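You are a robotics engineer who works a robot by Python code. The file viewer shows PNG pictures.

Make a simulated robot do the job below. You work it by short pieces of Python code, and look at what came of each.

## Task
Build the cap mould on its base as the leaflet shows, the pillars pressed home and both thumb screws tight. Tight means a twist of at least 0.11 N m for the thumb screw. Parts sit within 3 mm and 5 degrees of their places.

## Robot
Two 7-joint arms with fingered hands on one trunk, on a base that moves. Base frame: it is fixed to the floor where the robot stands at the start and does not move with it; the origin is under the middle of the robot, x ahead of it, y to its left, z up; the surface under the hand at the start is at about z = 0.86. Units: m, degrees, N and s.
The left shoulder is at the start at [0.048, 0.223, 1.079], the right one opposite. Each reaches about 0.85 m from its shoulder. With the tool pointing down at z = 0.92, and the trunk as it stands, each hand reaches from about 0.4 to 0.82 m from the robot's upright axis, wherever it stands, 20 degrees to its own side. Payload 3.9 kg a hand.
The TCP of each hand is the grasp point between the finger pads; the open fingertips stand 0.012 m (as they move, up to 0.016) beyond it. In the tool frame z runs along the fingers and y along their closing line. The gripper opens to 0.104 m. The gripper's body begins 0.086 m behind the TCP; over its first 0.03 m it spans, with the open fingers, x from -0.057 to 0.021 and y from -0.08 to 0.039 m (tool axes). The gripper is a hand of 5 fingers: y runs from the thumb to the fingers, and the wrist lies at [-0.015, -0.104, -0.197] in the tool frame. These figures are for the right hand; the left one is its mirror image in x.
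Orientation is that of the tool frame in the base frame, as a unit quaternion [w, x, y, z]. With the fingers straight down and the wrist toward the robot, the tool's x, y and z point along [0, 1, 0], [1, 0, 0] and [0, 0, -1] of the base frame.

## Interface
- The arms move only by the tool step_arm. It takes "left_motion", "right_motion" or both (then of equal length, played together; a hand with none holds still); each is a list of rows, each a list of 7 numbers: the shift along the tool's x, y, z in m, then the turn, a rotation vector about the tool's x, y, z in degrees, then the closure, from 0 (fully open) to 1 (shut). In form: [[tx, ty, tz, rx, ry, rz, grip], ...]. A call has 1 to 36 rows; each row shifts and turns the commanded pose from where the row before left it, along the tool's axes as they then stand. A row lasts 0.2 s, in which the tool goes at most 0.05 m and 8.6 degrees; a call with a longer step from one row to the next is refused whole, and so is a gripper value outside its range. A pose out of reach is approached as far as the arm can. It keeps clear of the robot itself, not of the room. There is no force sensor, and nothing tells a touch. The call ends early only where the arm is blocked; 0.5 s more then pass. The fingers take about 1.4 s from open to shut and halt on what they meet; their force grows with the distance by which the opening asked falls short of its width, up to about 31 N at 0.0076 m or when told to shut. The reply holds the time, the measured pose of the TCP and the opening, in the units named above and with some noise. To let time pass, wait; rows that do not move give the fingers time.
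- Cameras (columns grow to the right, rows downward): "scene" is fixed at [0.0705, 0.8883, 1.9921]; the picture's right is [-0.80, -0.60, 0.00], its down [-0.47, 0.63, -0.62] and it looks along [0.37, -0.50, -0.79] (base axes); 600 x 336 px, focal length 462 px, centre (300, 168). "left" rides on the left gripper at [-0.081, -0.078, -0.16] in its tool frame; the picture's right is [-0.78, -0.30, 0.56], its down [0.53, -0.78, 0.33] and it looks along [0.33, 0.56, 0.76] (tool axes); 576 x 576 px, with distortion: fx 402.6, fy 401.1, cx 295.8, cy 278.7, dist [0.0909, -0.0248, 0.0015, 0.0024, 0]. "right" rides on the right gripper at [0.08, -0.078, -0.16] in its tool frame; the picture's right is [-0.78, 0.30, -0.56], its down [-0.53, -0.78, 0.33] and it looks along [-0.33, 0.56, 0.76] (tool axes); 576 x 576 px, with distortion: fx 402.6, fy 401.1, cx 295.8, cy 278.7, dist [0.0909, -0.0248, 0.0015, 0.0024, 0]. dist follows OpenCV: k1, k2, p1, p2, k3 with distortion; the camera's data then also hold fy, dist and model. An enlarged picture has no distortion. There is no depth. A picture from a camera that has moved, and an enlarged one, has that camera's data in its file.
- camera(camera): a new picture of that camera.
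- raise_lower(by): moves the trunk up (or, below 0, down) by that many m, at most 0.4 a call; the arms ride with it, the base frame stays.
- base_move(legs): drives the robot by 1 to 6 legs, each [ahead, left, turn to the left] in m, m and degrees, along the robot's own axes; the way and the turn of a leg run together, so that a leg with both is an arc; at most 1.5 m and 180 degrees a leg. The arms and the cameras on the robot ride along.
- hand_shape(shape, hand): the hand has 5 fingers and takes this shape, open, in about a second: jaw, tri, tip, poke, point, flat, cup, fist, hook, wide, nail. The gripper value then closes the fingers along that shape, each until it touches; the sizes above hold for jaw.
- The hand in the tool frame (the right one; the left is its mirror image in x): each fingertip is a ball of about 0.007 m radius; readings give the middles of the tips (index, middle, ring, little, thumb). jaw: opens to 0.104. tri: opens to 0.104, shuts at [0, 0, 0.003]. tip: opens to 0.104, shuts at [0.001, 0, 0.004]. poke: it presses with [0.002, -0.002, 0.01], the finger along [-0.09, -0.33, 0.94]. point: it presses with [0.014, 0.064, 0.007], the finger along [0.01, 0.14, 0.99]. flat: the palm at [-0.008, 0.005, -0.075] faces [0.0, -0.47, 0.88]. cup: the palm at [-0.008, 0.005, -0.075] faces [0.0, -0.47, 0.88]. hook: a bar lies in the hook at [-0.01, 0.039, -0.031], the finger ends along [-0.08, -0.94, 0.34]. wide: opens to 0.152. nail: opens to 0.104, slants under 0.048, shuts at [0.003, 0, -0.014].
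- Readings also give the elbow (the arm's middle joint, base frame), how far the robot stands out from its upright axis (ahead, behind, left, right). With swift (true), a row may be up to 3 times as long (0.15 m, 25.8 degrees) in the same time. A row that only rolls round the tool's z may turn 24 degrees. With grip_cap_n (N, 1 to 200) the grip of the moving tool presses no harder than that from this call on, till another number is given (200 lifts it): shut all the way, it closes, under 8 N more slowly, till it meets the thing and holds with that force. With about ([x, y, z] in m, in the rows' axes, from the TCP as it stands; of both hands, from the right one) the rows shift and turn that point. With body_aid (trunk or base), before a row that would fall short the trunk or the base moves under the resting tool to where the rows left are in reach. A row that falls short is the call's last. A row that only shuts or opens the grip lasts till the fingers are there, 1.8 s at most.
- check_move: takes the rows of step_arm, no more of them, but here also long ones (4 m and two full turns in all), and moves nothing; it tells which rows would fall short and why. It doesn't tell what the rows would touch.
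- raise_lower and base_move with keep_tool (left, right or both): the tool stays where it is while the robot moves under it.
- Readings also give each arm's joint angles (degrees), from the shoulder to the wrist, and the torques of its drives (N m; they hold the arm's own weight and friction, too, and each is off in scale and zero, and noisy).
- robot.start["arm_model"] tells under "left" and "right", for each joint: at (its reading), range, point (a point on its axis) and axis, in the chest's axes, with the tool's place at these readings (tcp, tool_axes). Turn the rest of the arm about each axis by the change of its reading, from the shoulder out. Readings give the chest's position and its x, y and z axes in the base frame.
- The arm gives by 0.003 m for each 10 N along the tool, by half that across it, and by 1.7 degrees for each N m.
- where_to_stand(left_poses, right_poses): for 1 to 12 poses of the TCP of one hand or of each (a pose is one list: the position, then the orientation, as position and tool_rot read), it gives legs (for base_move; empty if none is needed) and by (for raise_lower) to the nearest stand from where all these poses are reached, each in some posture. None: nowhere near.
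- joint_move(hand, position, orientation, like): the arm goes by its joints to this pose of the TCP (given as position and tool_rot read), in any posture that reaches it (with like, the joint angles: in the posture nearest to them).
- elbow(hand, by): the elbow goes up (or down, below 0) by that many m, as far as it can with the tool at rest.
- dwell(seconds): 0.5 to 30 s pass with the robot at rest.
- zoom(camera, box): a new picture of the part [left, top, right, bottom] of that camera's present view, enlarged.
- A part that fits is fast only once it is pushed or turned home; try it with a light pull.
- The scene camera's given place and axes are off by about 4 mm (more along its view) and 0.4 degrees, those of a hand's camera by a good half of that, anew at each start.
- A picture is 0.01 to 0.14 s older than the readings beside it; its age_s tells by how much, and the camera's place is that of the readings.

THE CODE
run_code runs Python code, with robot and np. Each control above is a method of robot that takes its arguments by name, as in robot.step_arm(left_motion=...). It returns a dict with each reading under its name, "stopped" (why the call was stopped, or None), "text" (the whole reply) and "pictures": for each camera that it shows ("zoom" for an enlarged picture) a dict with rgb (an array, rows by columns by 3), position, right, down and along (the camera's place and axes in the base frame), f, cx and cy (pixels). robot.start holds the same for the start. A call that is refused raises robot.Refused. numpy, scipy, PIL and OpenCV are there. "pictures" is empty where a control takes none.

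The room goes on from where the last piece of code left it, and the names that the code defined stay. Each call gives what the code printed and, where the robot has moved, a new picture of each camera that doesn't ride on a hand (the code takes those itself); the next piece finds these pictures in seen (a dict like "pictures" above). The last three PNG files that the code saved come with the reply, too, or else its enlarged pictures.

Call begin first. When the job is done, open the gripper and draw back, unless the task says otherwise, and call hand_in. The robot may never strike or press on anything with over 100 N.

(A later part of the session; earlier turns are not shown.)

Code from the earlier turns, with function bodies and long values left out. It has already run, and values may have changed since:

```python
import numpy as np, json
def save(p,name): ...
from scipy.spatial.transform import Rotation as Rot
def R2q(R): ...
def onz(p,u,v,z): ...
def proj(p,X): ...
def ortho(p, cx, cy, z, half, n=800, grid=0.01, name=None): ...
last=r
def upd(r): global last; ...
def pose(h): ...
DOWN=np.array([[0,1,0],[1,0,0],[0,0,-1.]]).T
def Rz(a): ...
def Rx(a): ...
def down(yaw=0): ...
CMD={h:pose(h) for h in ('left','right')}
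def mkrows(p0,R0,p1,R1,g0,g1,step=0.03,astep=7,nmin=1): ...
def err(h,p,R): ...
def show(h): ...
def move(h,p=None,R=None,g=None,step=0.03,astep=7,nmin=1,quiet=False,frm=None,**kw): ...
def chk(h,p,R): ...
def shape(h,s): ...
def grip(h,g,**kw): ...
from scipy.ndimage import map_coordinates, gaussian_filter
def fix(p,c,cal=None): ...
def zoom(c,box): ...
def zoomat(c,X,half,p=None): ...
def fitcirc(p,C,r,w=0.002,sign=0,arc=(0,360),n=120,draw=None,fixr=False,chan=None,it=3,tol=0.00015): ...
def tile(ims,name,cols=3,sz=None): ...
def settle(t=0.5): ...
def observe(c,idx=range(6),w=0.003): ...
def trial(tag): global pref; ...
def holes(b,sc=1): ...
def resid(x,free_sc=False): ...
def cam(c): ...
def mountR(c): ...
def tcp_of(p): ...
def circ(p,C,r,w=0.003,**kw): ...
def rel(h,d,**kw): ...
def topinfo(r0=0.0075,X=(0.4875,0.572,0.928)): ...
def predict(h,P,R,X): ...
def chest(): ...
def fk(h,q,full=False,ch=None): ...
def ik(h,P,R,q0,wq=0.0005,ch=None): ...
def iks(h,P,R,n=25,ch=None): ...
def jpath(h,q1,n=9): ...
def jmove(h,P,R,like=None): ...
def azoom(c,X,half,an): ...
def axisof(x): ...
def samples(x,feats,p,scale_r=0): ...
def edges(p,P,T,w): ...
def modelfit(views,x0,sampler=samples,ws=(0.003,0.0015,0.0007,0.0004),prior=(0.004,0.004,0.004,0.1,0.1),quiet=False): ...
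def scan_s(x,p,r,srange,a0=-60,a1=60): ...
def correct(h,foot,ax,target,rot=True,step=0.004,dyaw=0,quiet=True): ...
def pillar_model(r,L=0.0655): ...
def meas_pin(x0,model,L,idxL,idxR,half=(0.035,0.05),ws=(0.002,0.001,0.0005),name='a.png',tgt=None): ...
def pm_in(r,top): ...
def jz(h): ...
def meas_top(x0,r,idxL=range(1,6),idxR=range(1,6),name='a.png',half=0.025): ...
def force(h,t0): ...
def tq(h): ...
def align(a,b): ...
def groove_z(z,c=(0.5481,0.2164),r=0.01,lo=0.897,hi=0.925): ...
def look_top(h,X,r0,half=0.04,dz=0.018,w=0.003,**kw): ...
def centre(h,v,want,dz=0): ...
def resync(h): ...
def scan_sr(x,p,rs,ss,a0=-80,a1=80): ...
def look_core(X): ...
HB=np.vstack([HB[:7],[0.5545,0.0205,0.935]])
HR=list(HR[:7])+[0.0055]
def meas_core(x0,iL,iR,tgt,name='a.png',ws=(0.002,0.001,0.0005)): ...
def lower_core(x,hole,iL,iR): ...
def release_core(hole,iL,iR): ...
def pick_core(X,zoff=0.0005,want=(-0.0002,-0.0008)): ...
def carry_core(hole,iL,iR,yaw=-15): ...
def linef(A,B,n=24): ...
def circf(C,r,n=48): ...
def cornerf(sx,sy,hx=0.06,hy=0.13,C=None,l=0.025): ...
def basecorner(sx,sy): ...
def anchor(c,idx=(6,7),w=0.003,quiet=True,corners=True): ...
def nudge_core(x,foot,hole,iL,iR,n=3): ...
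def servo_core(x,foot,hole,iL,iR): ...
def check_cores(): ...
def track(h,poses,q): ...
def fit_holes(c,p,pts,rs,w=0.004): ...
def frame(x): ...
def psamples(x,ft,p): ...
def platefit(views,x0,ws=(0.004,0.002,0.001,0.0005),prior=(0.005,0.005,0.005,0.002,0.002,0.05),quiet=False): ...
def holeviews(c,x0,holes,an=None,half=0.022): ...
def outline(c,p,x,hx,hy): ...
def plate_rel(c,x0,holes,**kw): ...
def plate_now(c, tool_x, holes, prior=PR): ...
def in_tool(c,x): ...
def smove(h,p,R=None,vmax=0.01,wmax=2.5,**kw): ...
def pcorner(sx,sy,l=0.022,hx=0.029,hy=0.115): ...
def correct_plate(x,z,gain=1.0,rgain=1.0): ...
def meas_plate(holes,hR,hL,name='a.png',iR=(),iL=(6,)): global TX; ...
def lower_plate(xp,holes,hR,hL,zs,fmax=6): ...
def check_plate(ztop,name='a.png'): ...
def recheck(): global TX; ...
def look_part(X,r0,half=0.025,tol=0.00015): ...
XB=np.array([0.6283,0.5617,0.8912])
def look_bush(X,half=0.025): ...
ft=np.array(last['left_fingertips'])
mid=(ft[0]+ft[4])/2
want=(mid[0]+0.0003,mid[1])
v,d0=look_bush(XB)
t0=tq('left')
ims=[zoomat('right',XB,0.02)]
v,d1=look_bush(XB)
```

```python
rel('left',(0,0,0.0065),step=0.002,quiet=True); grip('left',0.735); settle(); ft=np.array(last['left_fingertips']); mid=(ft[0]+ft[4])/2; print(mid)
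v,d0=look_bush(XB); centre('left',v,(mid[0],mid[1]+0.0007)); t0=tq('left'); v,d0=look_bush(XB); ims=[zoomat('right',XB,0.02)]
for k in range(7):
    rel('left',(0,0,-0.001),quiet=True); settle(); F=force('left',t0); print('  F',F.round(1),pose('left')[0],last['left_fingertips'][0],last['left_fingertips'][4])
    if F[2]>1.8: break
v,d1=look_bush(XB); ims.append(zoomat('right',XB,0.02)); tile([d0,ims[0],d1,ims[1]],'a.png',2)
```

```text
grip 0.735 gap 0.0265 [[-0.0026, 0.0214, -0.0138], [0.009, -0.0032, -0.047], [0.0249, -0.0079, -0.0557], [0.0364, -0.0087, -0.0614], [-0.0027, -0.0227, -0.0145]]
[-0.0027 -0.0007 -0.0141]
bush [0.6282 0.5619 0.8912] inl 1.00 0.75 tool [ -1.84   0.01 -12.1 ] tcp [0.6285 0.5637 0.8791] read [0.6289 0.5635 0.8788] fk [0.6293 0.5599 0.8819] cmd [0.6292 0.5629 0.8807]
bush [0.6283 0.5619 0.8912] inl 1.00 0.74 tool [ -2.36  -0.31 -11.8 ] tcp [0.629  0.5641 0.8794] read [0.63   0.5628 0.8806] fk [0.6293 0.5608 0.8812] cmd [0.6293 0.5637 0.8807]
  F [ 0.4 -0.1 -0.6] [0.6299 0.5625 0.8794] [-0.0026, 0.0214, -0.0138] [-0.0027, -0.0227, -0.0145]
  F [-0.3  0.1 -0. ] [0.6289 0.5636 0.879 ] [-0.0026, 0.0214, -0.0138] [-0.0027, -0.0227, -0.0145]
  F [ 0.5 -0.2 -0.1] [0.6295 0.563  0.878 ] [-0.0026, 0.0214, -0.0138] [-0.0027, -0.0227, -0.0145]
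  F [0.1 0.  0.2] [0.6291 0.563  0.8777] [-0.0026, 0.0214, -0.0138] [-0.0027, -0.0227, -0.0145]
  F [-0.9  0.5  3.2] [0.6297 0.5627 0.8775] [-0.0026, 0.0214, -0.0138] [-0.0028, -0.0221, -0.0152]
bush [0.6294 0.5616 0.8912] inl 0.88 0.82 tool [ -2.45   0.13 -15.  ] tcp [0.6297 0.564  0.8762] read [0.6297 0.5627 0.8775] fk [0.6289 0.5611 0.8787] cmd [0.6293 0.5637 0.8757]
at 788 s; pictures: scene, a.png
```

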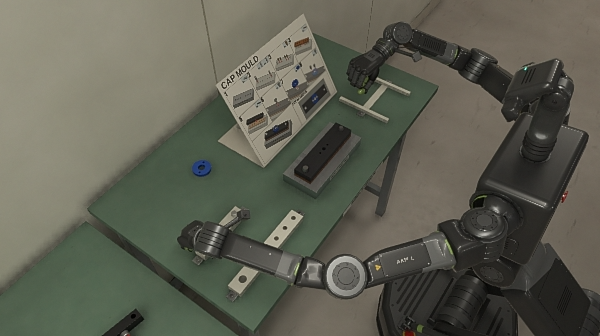

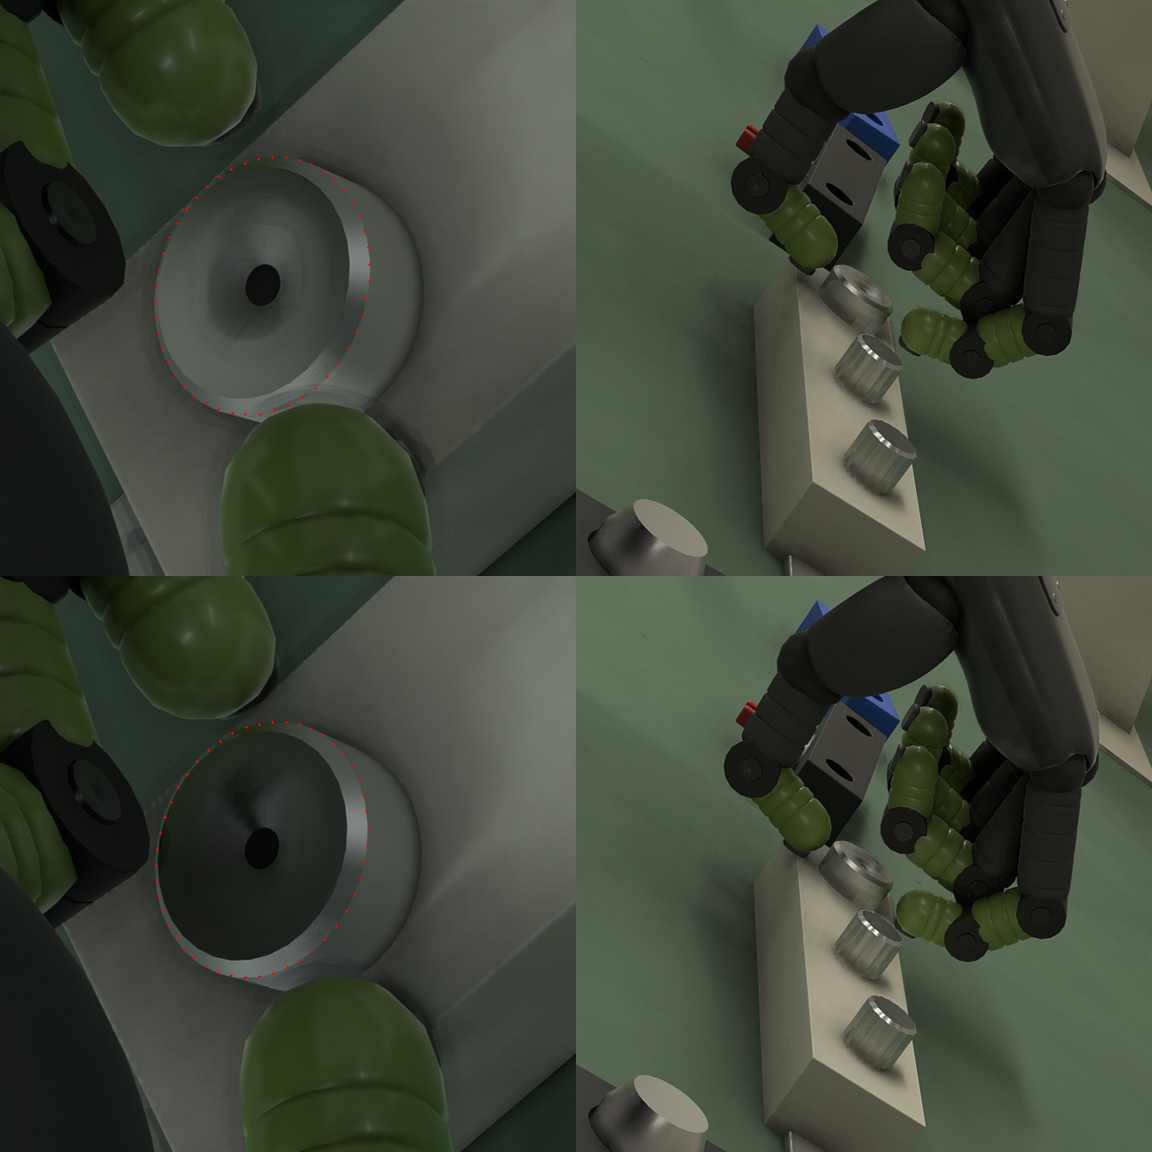

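```python
rel('left',(0,0,0.0015),quiet=True); grip('left',1.0,grip_cap_n=5); settle(1); print(last['left_fingertips'])
v,d0=look_bush(XB); ims=[zoomat('right',XB,0.02)]
rel('left',(0,0,0.009),step=0.002,quiet=True); settle(); print(last['left_fingertips'])
v,d1=look_bush(XB+[0,0,0.008]); ims.append(zoomat('right',XB,0.02)); tile([d0,ims[0],d1,ims[1]],'a.png',2)
```

```text
grip 1.0 gap 0.0174 [[-0.0029, 0.0149, -0.0149], [0.0084, -0.003, -0.0527], [0.0252, -0.0076, -0.0595], [0.0361, -0.0082, -0.0663], [-0.0035, -0.0179, -0.0145]]
[[-0.0029, 0.0149, -0.0149], [0.009, -0.0029, -0.0576], [0.0251, -0.0062, -0.0636], [0.0377, -0.0053, -0.0688], [-0.0032, -0.0172, -0.0145]]
bush [0.629  0.5614 0.8912] inl 1.00 0.74 tool [ -2.77  -0.03 -14.79] tcp [0.6295 0.564  0.8764] read [0.6295 0.5628 0.8777] fk [0.6287 0.5609 0.8784] cmd [0.6293 0.5637 0.8772]
[[-0.0029, 0.0149, -0.0149], [0.009, -0.0029, -0.0576], [0.0251, -0.0062, -0.0636], [0.0377, -0.0053, -0.0688], [-0.0032, -0.0172, -0.0145]]
bush [0.6288 0.5603 0.8992] inl 0.93 0.61 tool [ -2.71   0.23 -14.09] tcp [0.629  0.5629 0.8851] read [0.6297 0.5633 0.8858] fk [0.6289 0.561  0.8874] cmd [0.6293 0.5637 0.8862]
at 793 s; pictures: scene, a.png
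```

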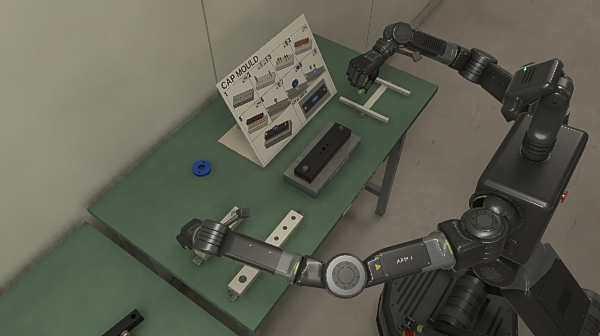

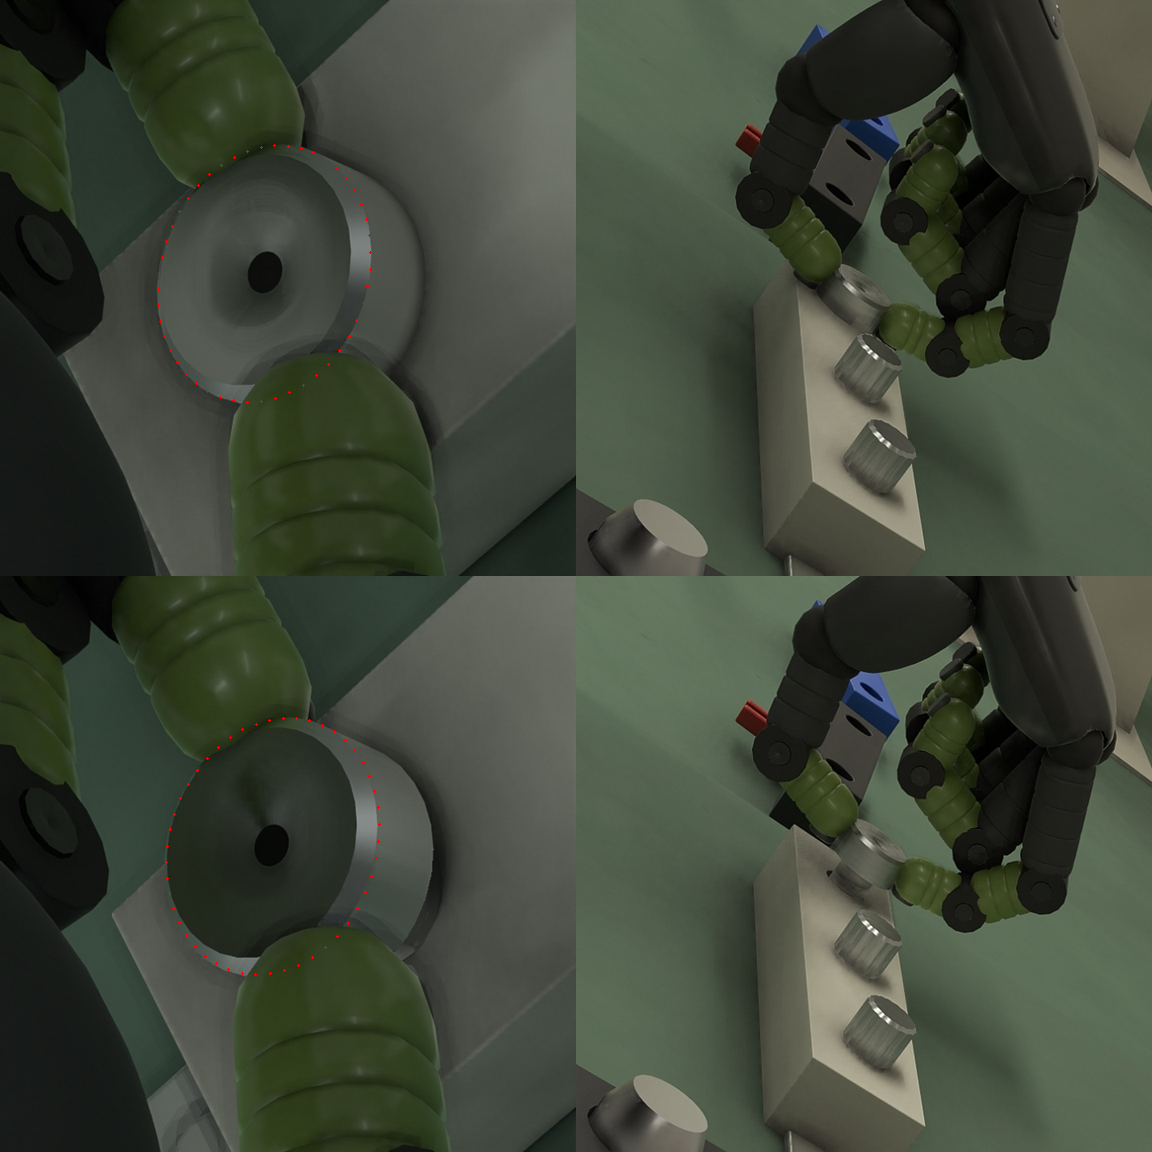

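```python
rel('left',(0,0,0.016),step=0.003,quiet=True); settle(1); print(last['left_fingertips'])
v,d0=look_bush(XB+[0,0,0.024]); ims=[zoomat('right',XB+[0,0,0.015],0.02)]
rel('left',(0,0,0.012),step=0.004,quiet=True); settle(2); print(last['left_fingertips'])
v,d1=look_bush(XB+[0,0,0.036]); ims.append(zoomat('right',XB+[0,0,0.025],0.02)); tile([d0,ims[0],d1,ims[1]],'a.png',2)
```

```text
[[-0.0029, 0.0149, -0.0149], [0.009, -0.0029, -0.0576], [0.0251, -0.0062, -0.0636], [0.0377, -0.0053, -0.0688], [-0.0032, -0.0172, -0.0145]]
bush [0.6295 0.5617 0.9152] inl 0.86 0.50 tool [ -3.07  -0.21 -14.81] tcp [0.6302 0.5646 0.9004] read [0.6291 0.5632 0.9027] fk [0.6295 0.5616 0.9042] cmd [0.6293 0.5637 0.9022]
[[-0.0046, 0.0145, -0.0142], [0.009, -0.0029, -0.0576], [0.0252, -0.0045, -0.0638], [0.0377, -0.0053, -0.0688], [-0.0024, -0.0178, -0.0155]]
bush [0.6285 0.5615 0.9272] inl 1.00 0.62 tool [ -2.83  -0.48 -15.14] tcp [0.6294 0.5641 0.9121] read [0.6305 0.5637 0.9141] fk [0.6293 0.5611 0.9162] cmd [0.6293 0.5637 0.9142]
at 799 s; pictures: scene, a.png
```

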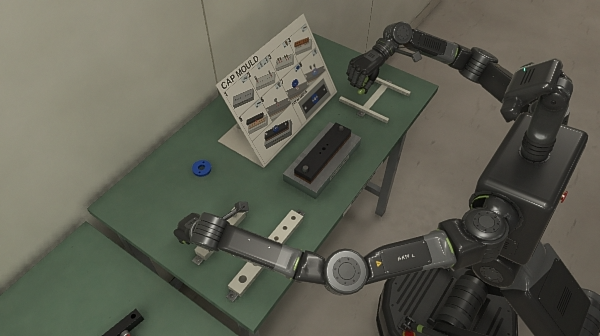

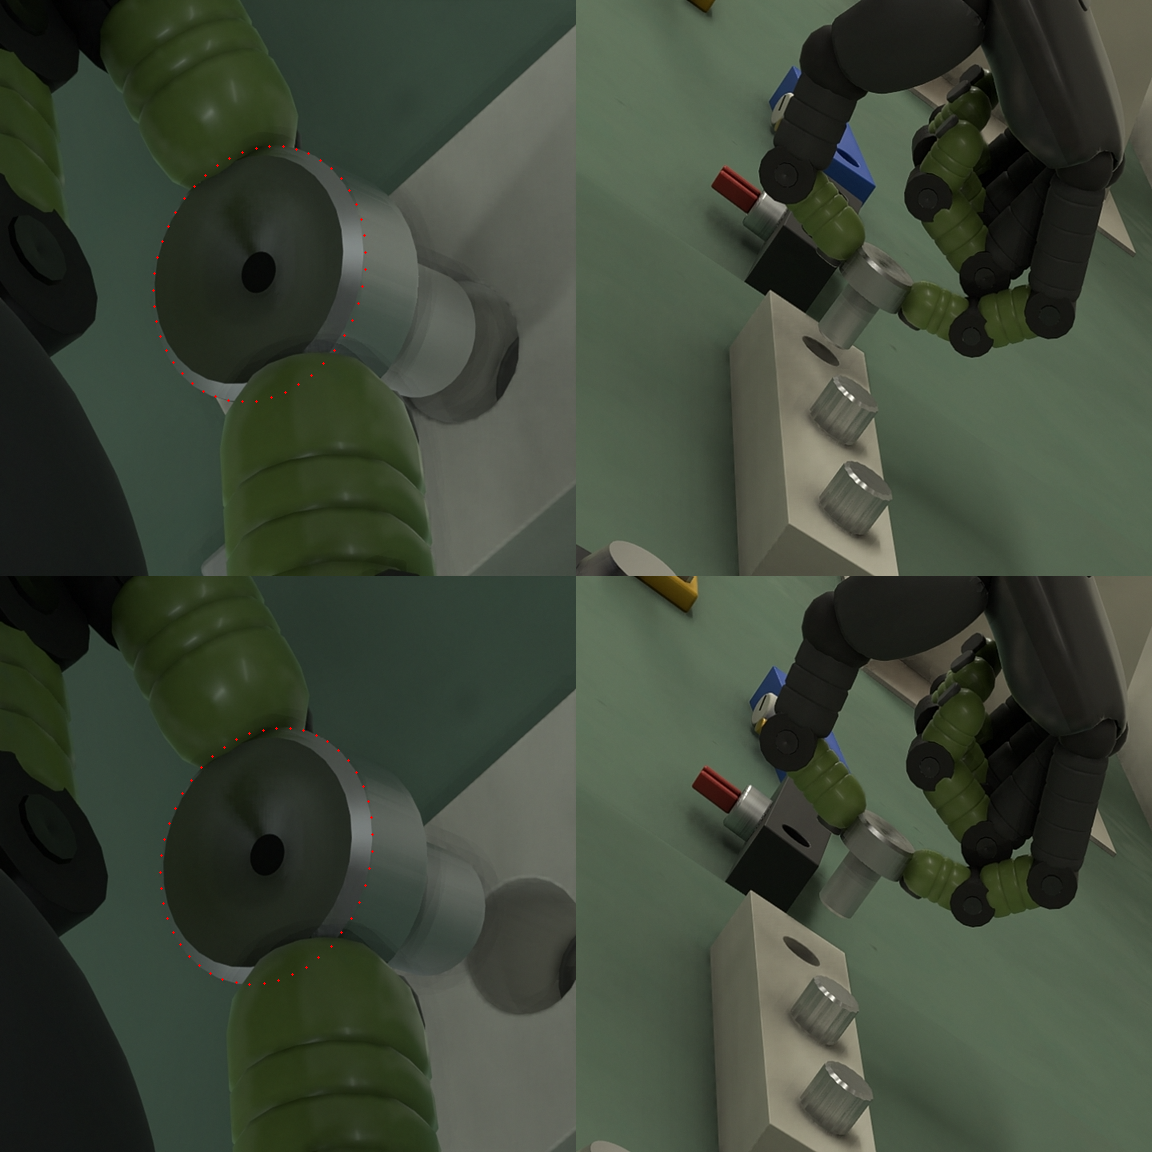

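```python
HB=np.vstack([HB[:8],[0.5505,0.13865,0.9248],[0.5512,0.11865,0.9248],[0.5519,0.09865,0.9248]]); HR=list(HR[:8])+[0.00336,0.00625,0.00336]
smove('left',(0.62,0.55,0.967),vmax=0.008)
smove('left',(0.552,0.121,0.967),down(-25),vmax=0.02); settle()
smove('left',(0.552,0.121,0.95),vmax=0.005); settle(); show('left'); print(last['left_fingertips'])
aL=anchor('left',[8,9,10,7],quiet=False); aR=anchor('right',[8,9,10,7],quiet=False)
t,R=tcp_of(aL[1]); t=t+(fix(aL[1],'left',aL[0])['position']-aL[1]['position']); top=t+R@[-0.0028,-0.0003,-0.015]
zL=azoom('left',top-[0,0,0.013],0.025,aL); zR=azoom('right',top-[0,0,0.013],0.025,aR)
bL=[('circ',0,0.011,-30,290),('circ',-0.008,0.011,-20,85)]; bR=[('circ',0,0.011,-70,70),('circ',-0.008,0.011,-70,70),('sil',-0.024,-0.014,0.006)]
x,ims=modelfit([(zL,bL),(zR,bR)],np.r_[top,0,0],ws=(0.002,0.001,0.0006,0.0004)); tile(ims,'a.png')
for p in (zL,zR): print(scan_sr(x,p,np.arange(0.0057,0.0063,0.0001),np.arange(-0.029,-0.022,0.0002),-70,70))
```

```text
left p [0.5547 0.1209 0.9511] err mm [ 2.7 -0.1  1.1] deg [-0.18  0.29  0.35] gap 0.0174 J [92.9, 40.8, -70.5, 102.9, 68.5, -76.6, 36.2]
[[-0.0031, 0.0146, -0.0136], [0.009, -0.0029, -0.0576], [0.0252, -0.0045, -0.0638], [0.0377, -0.0053, -0.0688], [-0.0024, -0.0178, -0.0155]]
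anchor left [9, 10, 7] 2 lines [-0.67 -0.31 -0.34] [-0.01  0.02 -0.13] res 1.5
anchor right [8, 9, 10, 7] 4 lines [1.02 0.56 1.08] [ 0.04 -0.07  0.02] res 1.0
fit [0.5532 0.1182 0.9652] tilt deg [1.4  1.77] inl [0.64, 0.5]
[(0.154, 0.0061, -0.023), (0.155, 0.0058, -0.0234), (0.159, 0.0059, -0.0232)]
[(0.137, 0.006, -0.022), (0.148, 0.0058, -0.022), (0.153, 0.0057, -0.0266)]
at 811 s; pictures: scene, a.png
```

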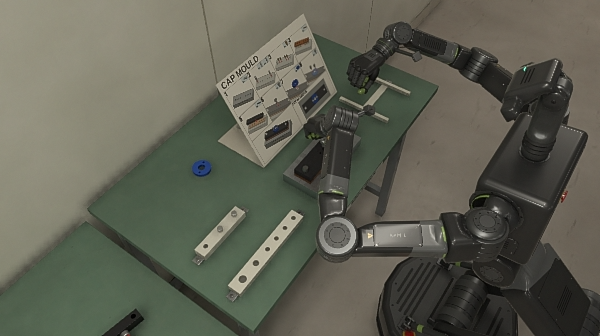

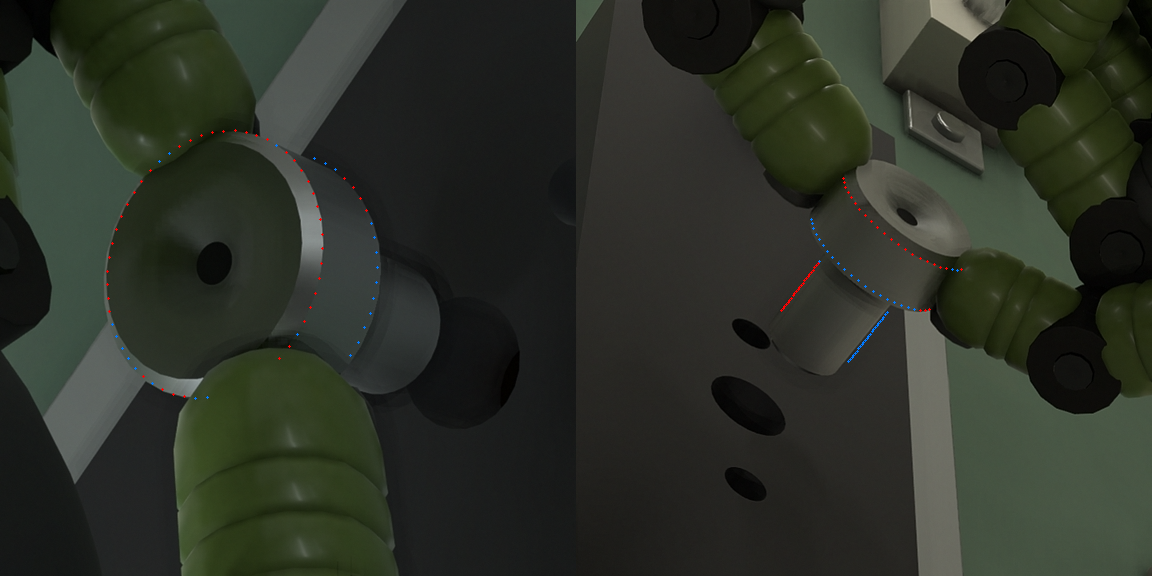

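```python
aL=anchor('left',[10,7],quiet=False); zL=azoom('left',top-[0,0,0.013],0.025,aL)
def bsampler(x,ft,p):
    h,rs,L,rt,ht=x[5:10]
    if ft=='L': f=[('circ',0,0.011,-30,100),('circ',ht,rt,-20,290),('circ',-h,0.011,-20,85),('circ',-L,rs,-60,80),('sil',-L+0.001,-L+0.005,rs,(1,))]
    else: f=[('circ',0,0.011,-60,60),('circ',ht,rt,0,360),('circ',-h,0.011,-70,70),('sil',-L+0.001,-0.015,rs),('circ',-L,rs,-85,-60),('circ',-L,rs,60,85)]
    return samples(x,f,p)
xb,ims=modelfit([(zL,'L'),(zR,'R')],np.r_[x,0.008,0.0059,0.025,0.01,0.001],sampler=bsampler,ws=(0.0012,0.0008,0.0005,0.0004),prior=(0.004,0.004,0.004,0.1,0.1,0.001,0.0004,0.002,0.0005,0.0005),quiet=True); print(xb[:3],np.degrees(xb[3:5]),xb[5:]*1000); tile(ims,'a.png')
```

```text
anchor left [10, 7] 2 lines [-0.66 -0.32 -0.29] [-0.    0.02 -0.11] res 1.5
[0.5531 0.1182 0.9656] [ 1.1455 -0.1097] [ 8.8042  5.8129 27.7181  9.7397  1.1211]
at 811 s; pictures: a.png
```

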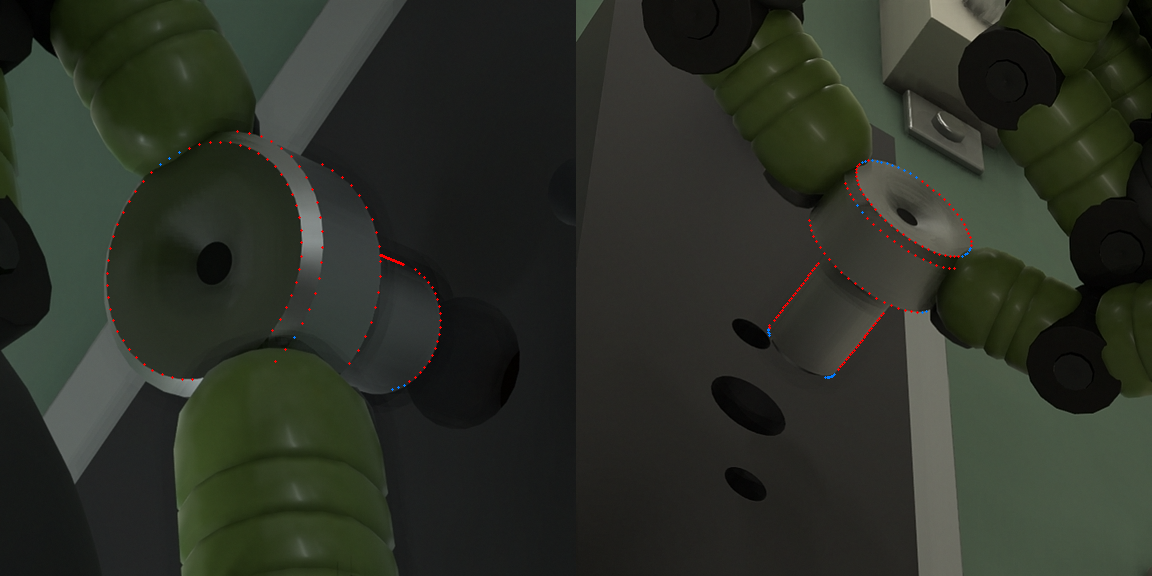

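```python
bL=[('circ',0,0.011,-30,100),('circ',0.0012,0.00975,-20,290),('circ',-0.0088,0.011,-20,85),('circ',-0.0277,0.00585,-60,80)]
bR=[('circ',0,0.011,-60,60),('circ',0.0012,0.00975,0,360),('circ',-0.0088,0.011,-70,70),('sil',-0.026,-0.015,0.00585)]
LB=0.0288; hole=HB[9]; x=xb[:5].copy(); foot=x[:3]-LB*axisof(x)
def servo_pin(x,foot,hole,model,L,iL,iR,hs=(0.008,0.005,0.003,0.0017)):
    for k,hgt in enumerate(hs):
        tgt=hole+[0,0,hgt]; tl=np.degrees(np.linalg.norm(x[3:]))
        if k>=1: tgt[:2]=foot[:2]+(hole-foot)[:2]*0.55
        correct('left',foot,axisof(x),tgt,rot=(tl>1.0 and k<2))
        x,foot=meas_pin(np.r_[tgt+[0,0,L],0,0],model,L,iL,iR,half=(0.025,0.025),name='b.png',tgt=hole)
    return x,foot
x,foot=servo_pin(x,foot,hole,(bL,bR),LB,[10,7],[10,7])
```

```text
fit [0.5509 0.1188 0.9616] tilt deg [-0.03 -0.11] inl [0.95, 0.85]
   foot-target mm [-0.26  0.22  8.  ]
fit [0.5512 0.1181 0.9583] tilt deg [-0.04 -0.18] inl [0.92, 0.7]
   foot-target mm [-0.02 -0.42  4.73]
fit [0.5516 0.119  0.957 ] tilt deg [ 0.01 -0.22] inl [0.91, 0.74]
   foot-target mm [0.39 0.47 3.39]
fit [0.5515 0.1188 0.955 ] tilt deg [ 0.05 -0.24] inl [0.92, 0.74]
   foot-target mm [0.28 0.25 1.41]
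at 816 s; pictures: scene, b.png
```

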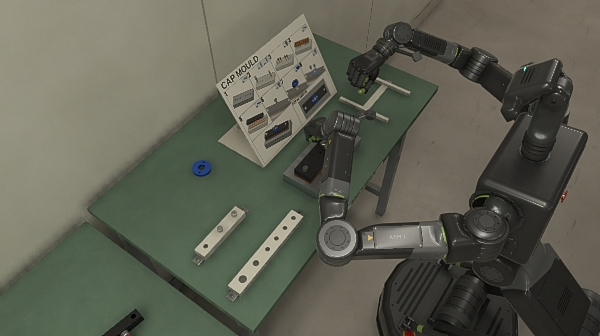

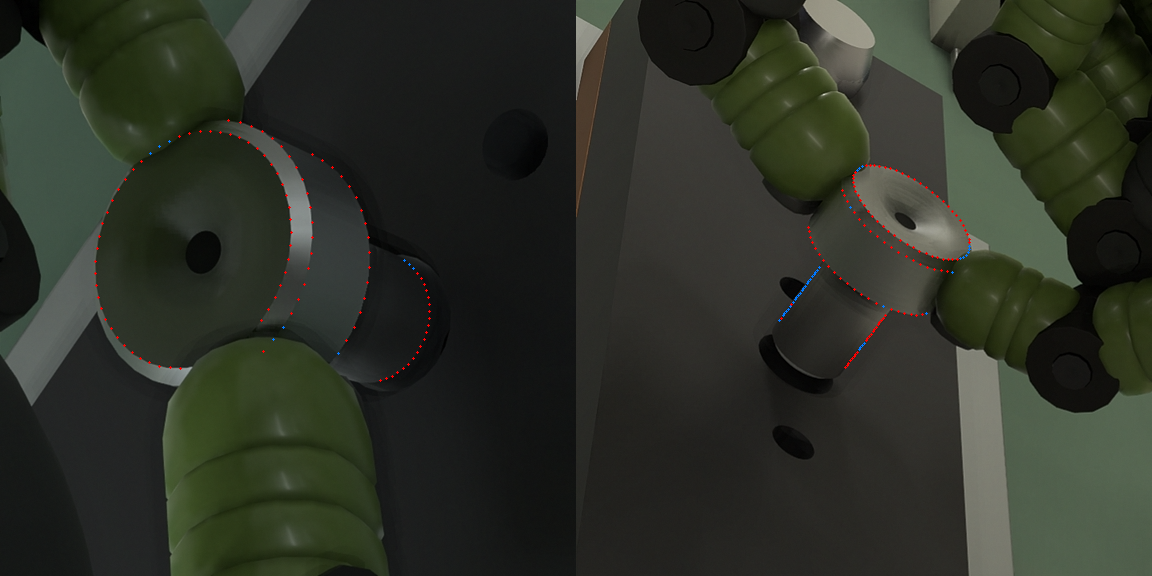

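```python
bL2=bL[:3]; bR2=bR[:3]; t0=tq('left')
for k in range(7):
    rem=x[2]-0.0088-hole[2]
    if rem<0.0012: break
    dz=min(0.004 if k<2 else 0.006,rem)
    o=(x[:2]-hole[:2])*0.4; rel('left',(-o[0],-o[1],-dz),step=0.0015,quiet=True); settle(); x0=x.copy(); x0[2]-=dz
    x,foot=meas_pin(x0,(bL2,bR2),0.0088,[7],[7],half=(0.025,0.025),tgt=hole); F=force('left',t0); print('   F',F.round(1))
    if x[2]-x0[2]>0.0016 or F[2]>3 or np.degrees(np.linalg.norm(x[3:]))>4: print('blocked'); break
```

```text
fit [0.551  0.1194 0.9508] tilt deg [-0.44 -0.1 ] inl [0.88, 0.83]
   foot-target mm [-0.17  0.73 17.21]
   F [ 1.3 -2.1 -0.9]
fit [0.5507 0.1186 0.947 ] tilt deg [-0.34 -0.44] inl [0.78, 0.85]
   foot-target mm [-0.4   0.04 13.45]
   F [ 1.  -1.5 -0.7]
fit [0.551  0.1185 0.9417] tilt deg [-0.35 -0.98] inl [0.8, 0.72]
   foot-target mm [-0.16  0.02  8.07]
   F [ 1.3 -1.2 -0.4]
fit [0.5514 0.1184 0.9355] tilt deg [-0.44 -0.56] inl [0.74, 0.83]
   foot-target mm [ 0.25 -0.17  1.92]
   F [ 1.1 -1.9 -1.3]
fit [0.5509 0.1188 0.9336] tilt deg [-0.24 -0.31] inl [0.78, 0.93]
   foot-target mm [-0.26  0.2  -0.04]
   F [ 2.2 -1.  -0. ]
at 824 s; pictures: scene, a.png
```

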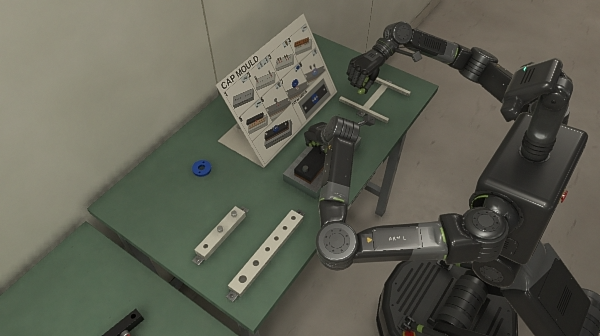

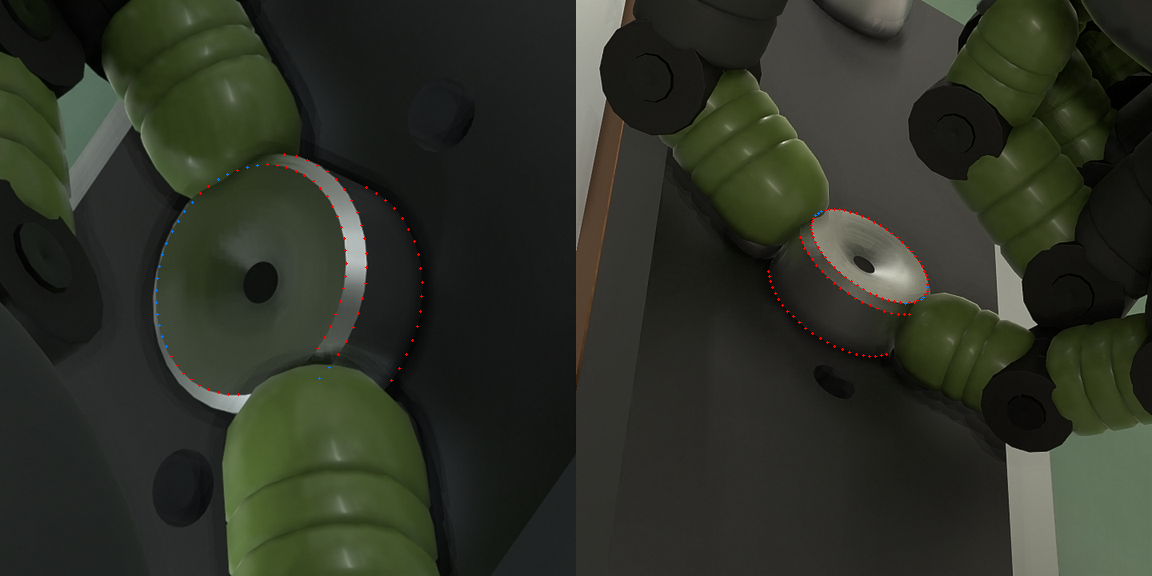

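```python
rel('left',(0,0,0.0008),quiet=True); grip('left',0.68); rel('left',(0,0,0.035),step=0.008,quiet=True); settle()
x,foot=meas_pin(np.r_[hole+[0,0,0.0088],0,0],(bL2,bR2),0.0088,[7],[7,6],half=(0.025,0.025),tgt=hole)
move('left',(0.56,0.30,1.03),down(-25),quiet=True); shape('left','tri'); grip('left',0.25)
move('left',(0.66,0.42,1.0),down(-25)); settle(); A=cam('left'); XR=np.array((0.833,0.3685,0.87)); A1=zoomat('left',XR,0.04,A)
for yaw in (0,-15,-30):
    P=[0.833,0.3685,0.873]; print(yaw,robot.where_to_stand(left_poses=[P+[float(v) for v in R2q(down(yaw))]])['text']); print(chk('left',P,down(yaw))[:330])
S=cam('scene'); print([onz(S,u,v,0.0) for u,v in ((383,215),(366,185),(378,300),(400,262))]); print(last['stands out'])
tile([A,A1],'b.png'); save(zoom('scene',[330,140,480,336]),'c.png')
```

```text
grip 0.68 gap 0.0339 [[-0.0022, 0.0227, -0.0142], [0.0097, -0.0043, -0.0473], [0.0248, -0.0074, -0.0564], [0.0361, -0.0081, -0.062], [-0.0008, -0.0255, -0.0148]]
fit [0.5508 0.1184 0.9339] tilt deg [-0.36 -0.33] inl [0.7, 0.93]
   foot-target mm [-0.36 -0.2   0.29]
tri [[-0.0076, 0.0586, 0.0027], [0.0093, 0.0519, 0.0039], [0.0248, -0.0067, -0.0546], [0.0361, -0.0081, -0.062], [-0.0011, -0.0568, 0.0019]] 0.0923
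grip 0.25 gap 0.078 [[-0.0086, 0.0469, 0.0041], [0.0084, 0.0458, 0.0037], [0.0248, -0.0067, -0.0546], [0.0361, -0.0081, -0.062], [0.0, -0.0473, 0.0029]]
left p [0.662  0.4194 1.0021] err mm [ 2.  -0.6  2.1] deg [-0.16  0.04  0.25] gap 0.0788 J [98.8, 45.9, -61.5, 47.2, 86.2, -78.5, -25.7]
0 legs: [[0.15, 0.075, 0.0]]
by: -0.1
left hand would fall short: row 2, 3 (row 2: the arm is stretched; short by 0.047 m and 5.0 degrees; no clear posture reaches the last pose from here; it does with the base 0.1 m ahead and 0.0 to the left and the trunk moved by -0.15; with body_aid the robot looks for a place from which the rows are in reach)
left fingertips at 
-15 legs: [[0.225, 0.0, 0.0]]
by: 0.0
left hand would fall short: row 2, 3 (row 2: the arm is stretched; short by 0.065 m and 3.0 degrees; no clear posture reaches the last pose from here; it does with the base 0.1 m ahead and 0.0 to the left and the trunk moved by -0.15; with body_aid the robot looks for a place from which the rows are in reach)
left fingertips at 
-30 legs: [[0.225, 0.075, 0.0]]
by: 0.0
left hand would fall short: row 1, 2, 3 (row 1: the arm is stretched; short by 0.005 m and 0.0 degrees; no clear posture reaches the last pose from here; it does with the base 0.2 m ahead and 0.0 to the left; with body_aid the robot looks for a place from which the rows are in reach)
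left fingertips at the last pose, as now bent
[array([ 0.4873, -0.3774,  0.    ]), array([ 0.656, -0.487,  0.   ]), array([0.2771, 0.0259, 0.    ]), array([ 0.2896, -0.1978,  0.    ])]
[0.734, 0.414, 0.528, 0.49]
at 834 s; pictures: scene, a.png, b.png, c.png
```

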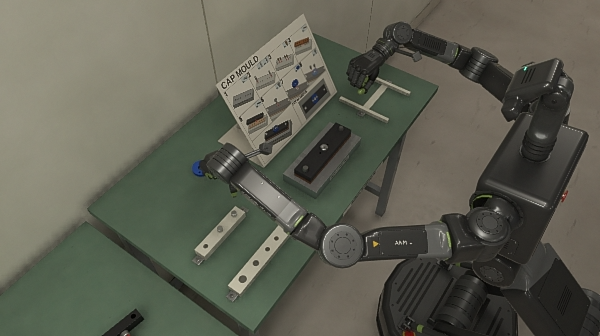

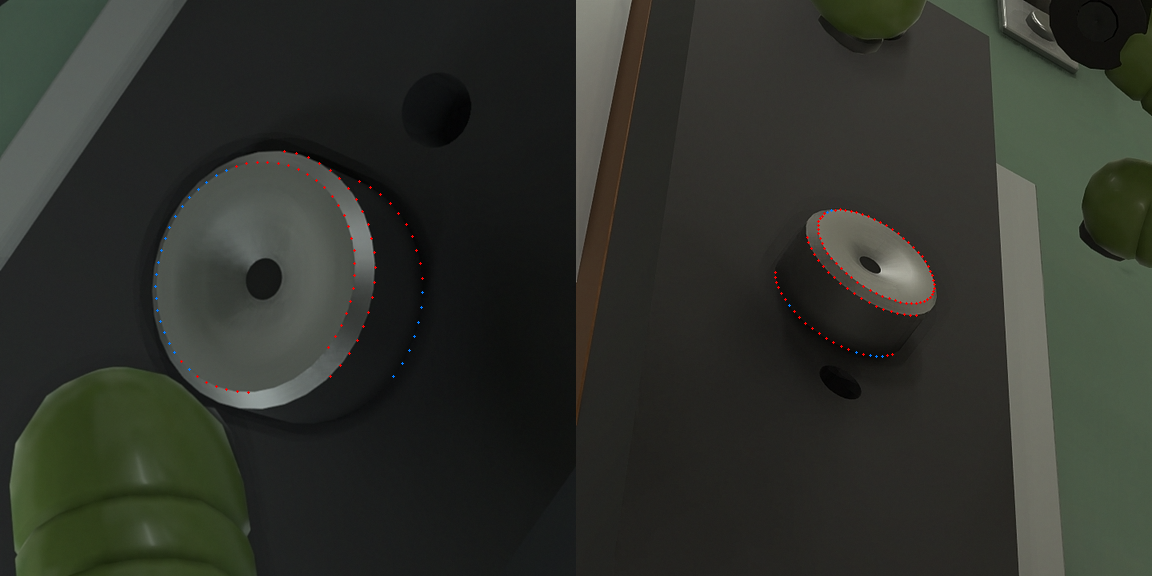

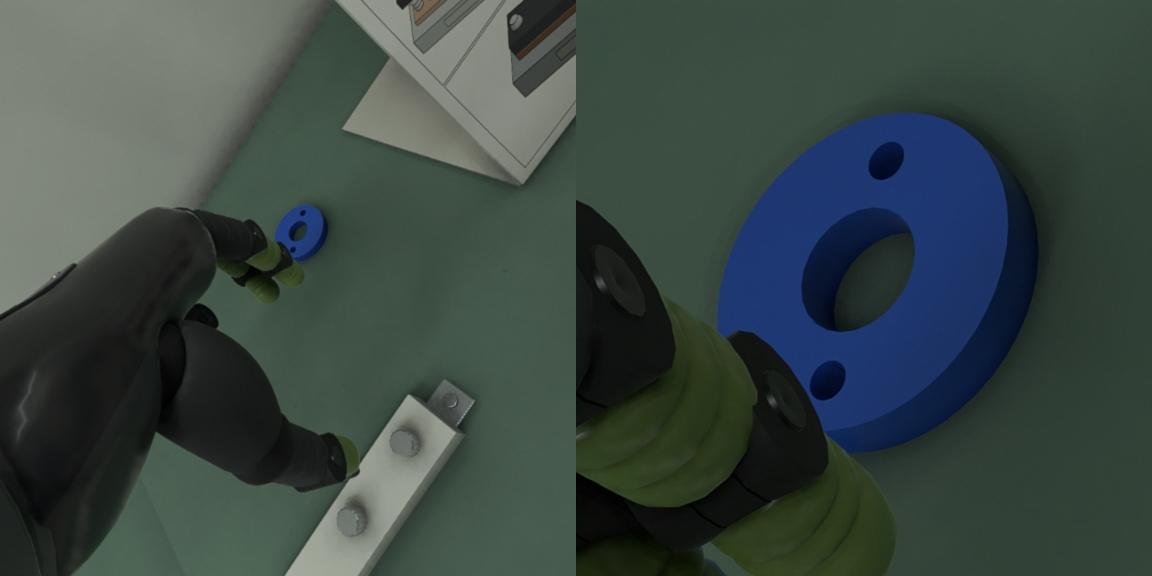

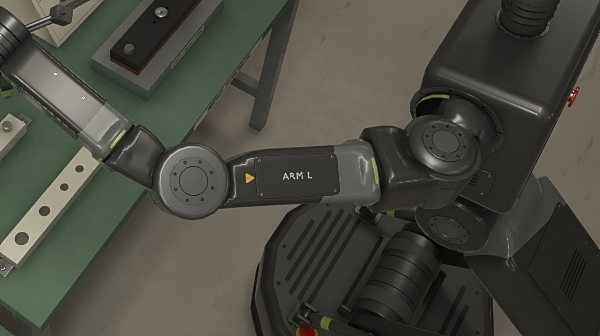

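```python
move('right',(0.50,-0.20,1.06),down(50)@Rx(-15),quiet=True); move('right',(0.36,-0.32,1.10),down(20))
move('left',(0.55,0.40,1.03),down(-20))
print(last['stands out'],last['robot x, y, heading'])
def drive(legs):
    b0=np.array(last['robot x, y, heading']); r=upd(robot.base_move(legs=legs)); settle(1); b1=np.array(last['robot x, y, heading']); print(b1)
    for h in ('left','right'):
        dR=Rz(b1[2]-b0[2]); p,R=CMD[h]; CMD[h]=(dR@(p-np.r_[b0[:2],0])+np.r_[b1[:2],0],dR@R); show(h)
    return r
r=drive([[0.16,0.05,0]]); print(r['text'][:200])
```

```text
right p [ 0.3594 -0.3211  1.1003] err mm [-0.6 -1.1  0.3] deg [-0.09  0.07 -0.21] gap 0.0001 J [107.5, 80.8, -51.6, 121.9, 102.7, -95.6, 25.6]
left p [0.5511 0.3995 1.0302] err mm [ 1.1 -0.5  0.2] deg [0.03 0.16 0.05] gap 0.0788 J [96.4, 65.8, -60.3, 85.3, 87.6, -81.5, -1.1]
[0.625, 0.415, 0.582, 0.615] [-0.0014, -0.0009, 0.1]
[ 0.1649  0.0516 -0.2   ]
left p [0.7108 0.4489 1.0305] err mm [-7.6 -0.7  0.5] deg [0.09 0.07 0.51] gap 0.0788 J [96.4, 65.8, -60.3, 85.3, 87.6, -81.5, -1.1]
right p [ 0.5183 -0.2708  1.1008] err mm [-6.3 -1.4  0.8] deg [-0.09  0.07  0.25] gap 0.0001 J [107.6, 80.8, -51.6, 121.7, 102.7, -95.7, 25.4]
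clock: 841.9
left_position: [0.7128, 0.4491, 1.0295]
left_tool_rot: [-0.001, 0.818, 0.575, -0.001]
left_finger_gap: 0.0788
left_shape: tri
left_fingertips: [[-0.0086, 0.0469, 0.0041], [0.0084, 0.0458,
at 843 s; pictures: scene
```

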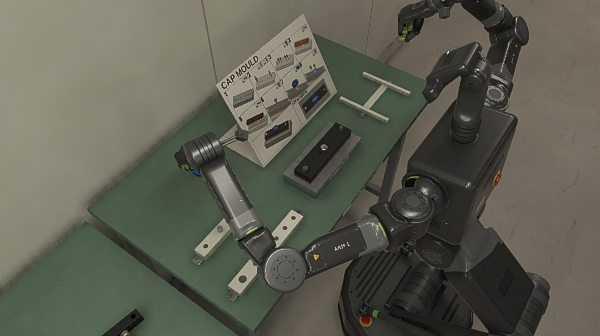

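```python
def resync_full(h):
    p=cam(h); t,R=tcp_of(p); t2,R2=pose(h); Rm=Rot.from_matrix([R,R2]).mean().as_matrix(); CMD[h]=((t+t2)/2,Rm); print(h,CMD[h][0],np.degrees(Rot.from_matrix(Rm@DOWN.T).as_rotvec()).round(2))
resync_full('left'); resync_full('right')
print(chk('left',(0.833,0.3685,0.873),down(-20))[:100])
move('left',(0.80,0.40,0.95),down(-20)); settle(); A=cam('left'); A1=zoomat('left',XR,0.04,A)
move('left',(0.825,0.372,0.925),down(-20)); settle(); B=cam('left'); B1=zoomat('left',XR,0.04,B)
for z in (A1,B1):
    oi=fitcirc(z,XR,0.0115,0.005); oo=fitcirc(z,oi[0],0.029,0.003); print(oi,oo)
tile([A,A1,B,B1],'a.png',2); ortho(B1,oi[0][0],oi[0][1],0.87,0.035,700,0.005,'b.png');
```

```text
left [0.7106 0.4488 1.0299] [  0.08   0.06 -19.81]
right [ 0.5192 -0.2707  1.1   ] [-0.11  0.04 19.96]
every row is in reach
left fingertips at the last pose, as now bent (base frame): [[0.874, 0.347, 0.
left p [0.8    0.3994 0.9491] err mm [ 0.  -0.6 -0.9] deg [0.09 0.07 0.21] gap 0.0788 J [89.9, 51.5, -63.5, 72.2, 80.0, -70.9, -2.1]
left p [0.8243 0.3717 0.9238] err mm [-0.7 -0.3 -1.2] deg [0.09 0.07 0.21] gap 0.0788 J [88.4, 46.0, -64.5, 67.8, 77.3, -67.9, -1.3]
(array([0.8361, 0.365 , 0.87  ]), np.float64(0.011312952826634), np.float64(1.0)) (array([0.8361, 0.365 , 0.87  ]), np.float64(0.029010111876562134), np.float64(0.9666666666666667))
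(array([0.8361, 0.3651, 0.87  ]), np.float64(0.011331912998731488), np.float64(1.0)) (array([0.8361, 0.3651, 0.87  ]), np.float64(0.02906178132204615), np.float64(0.975))
at 847 s; pictures: scene, a.png, b.png
```

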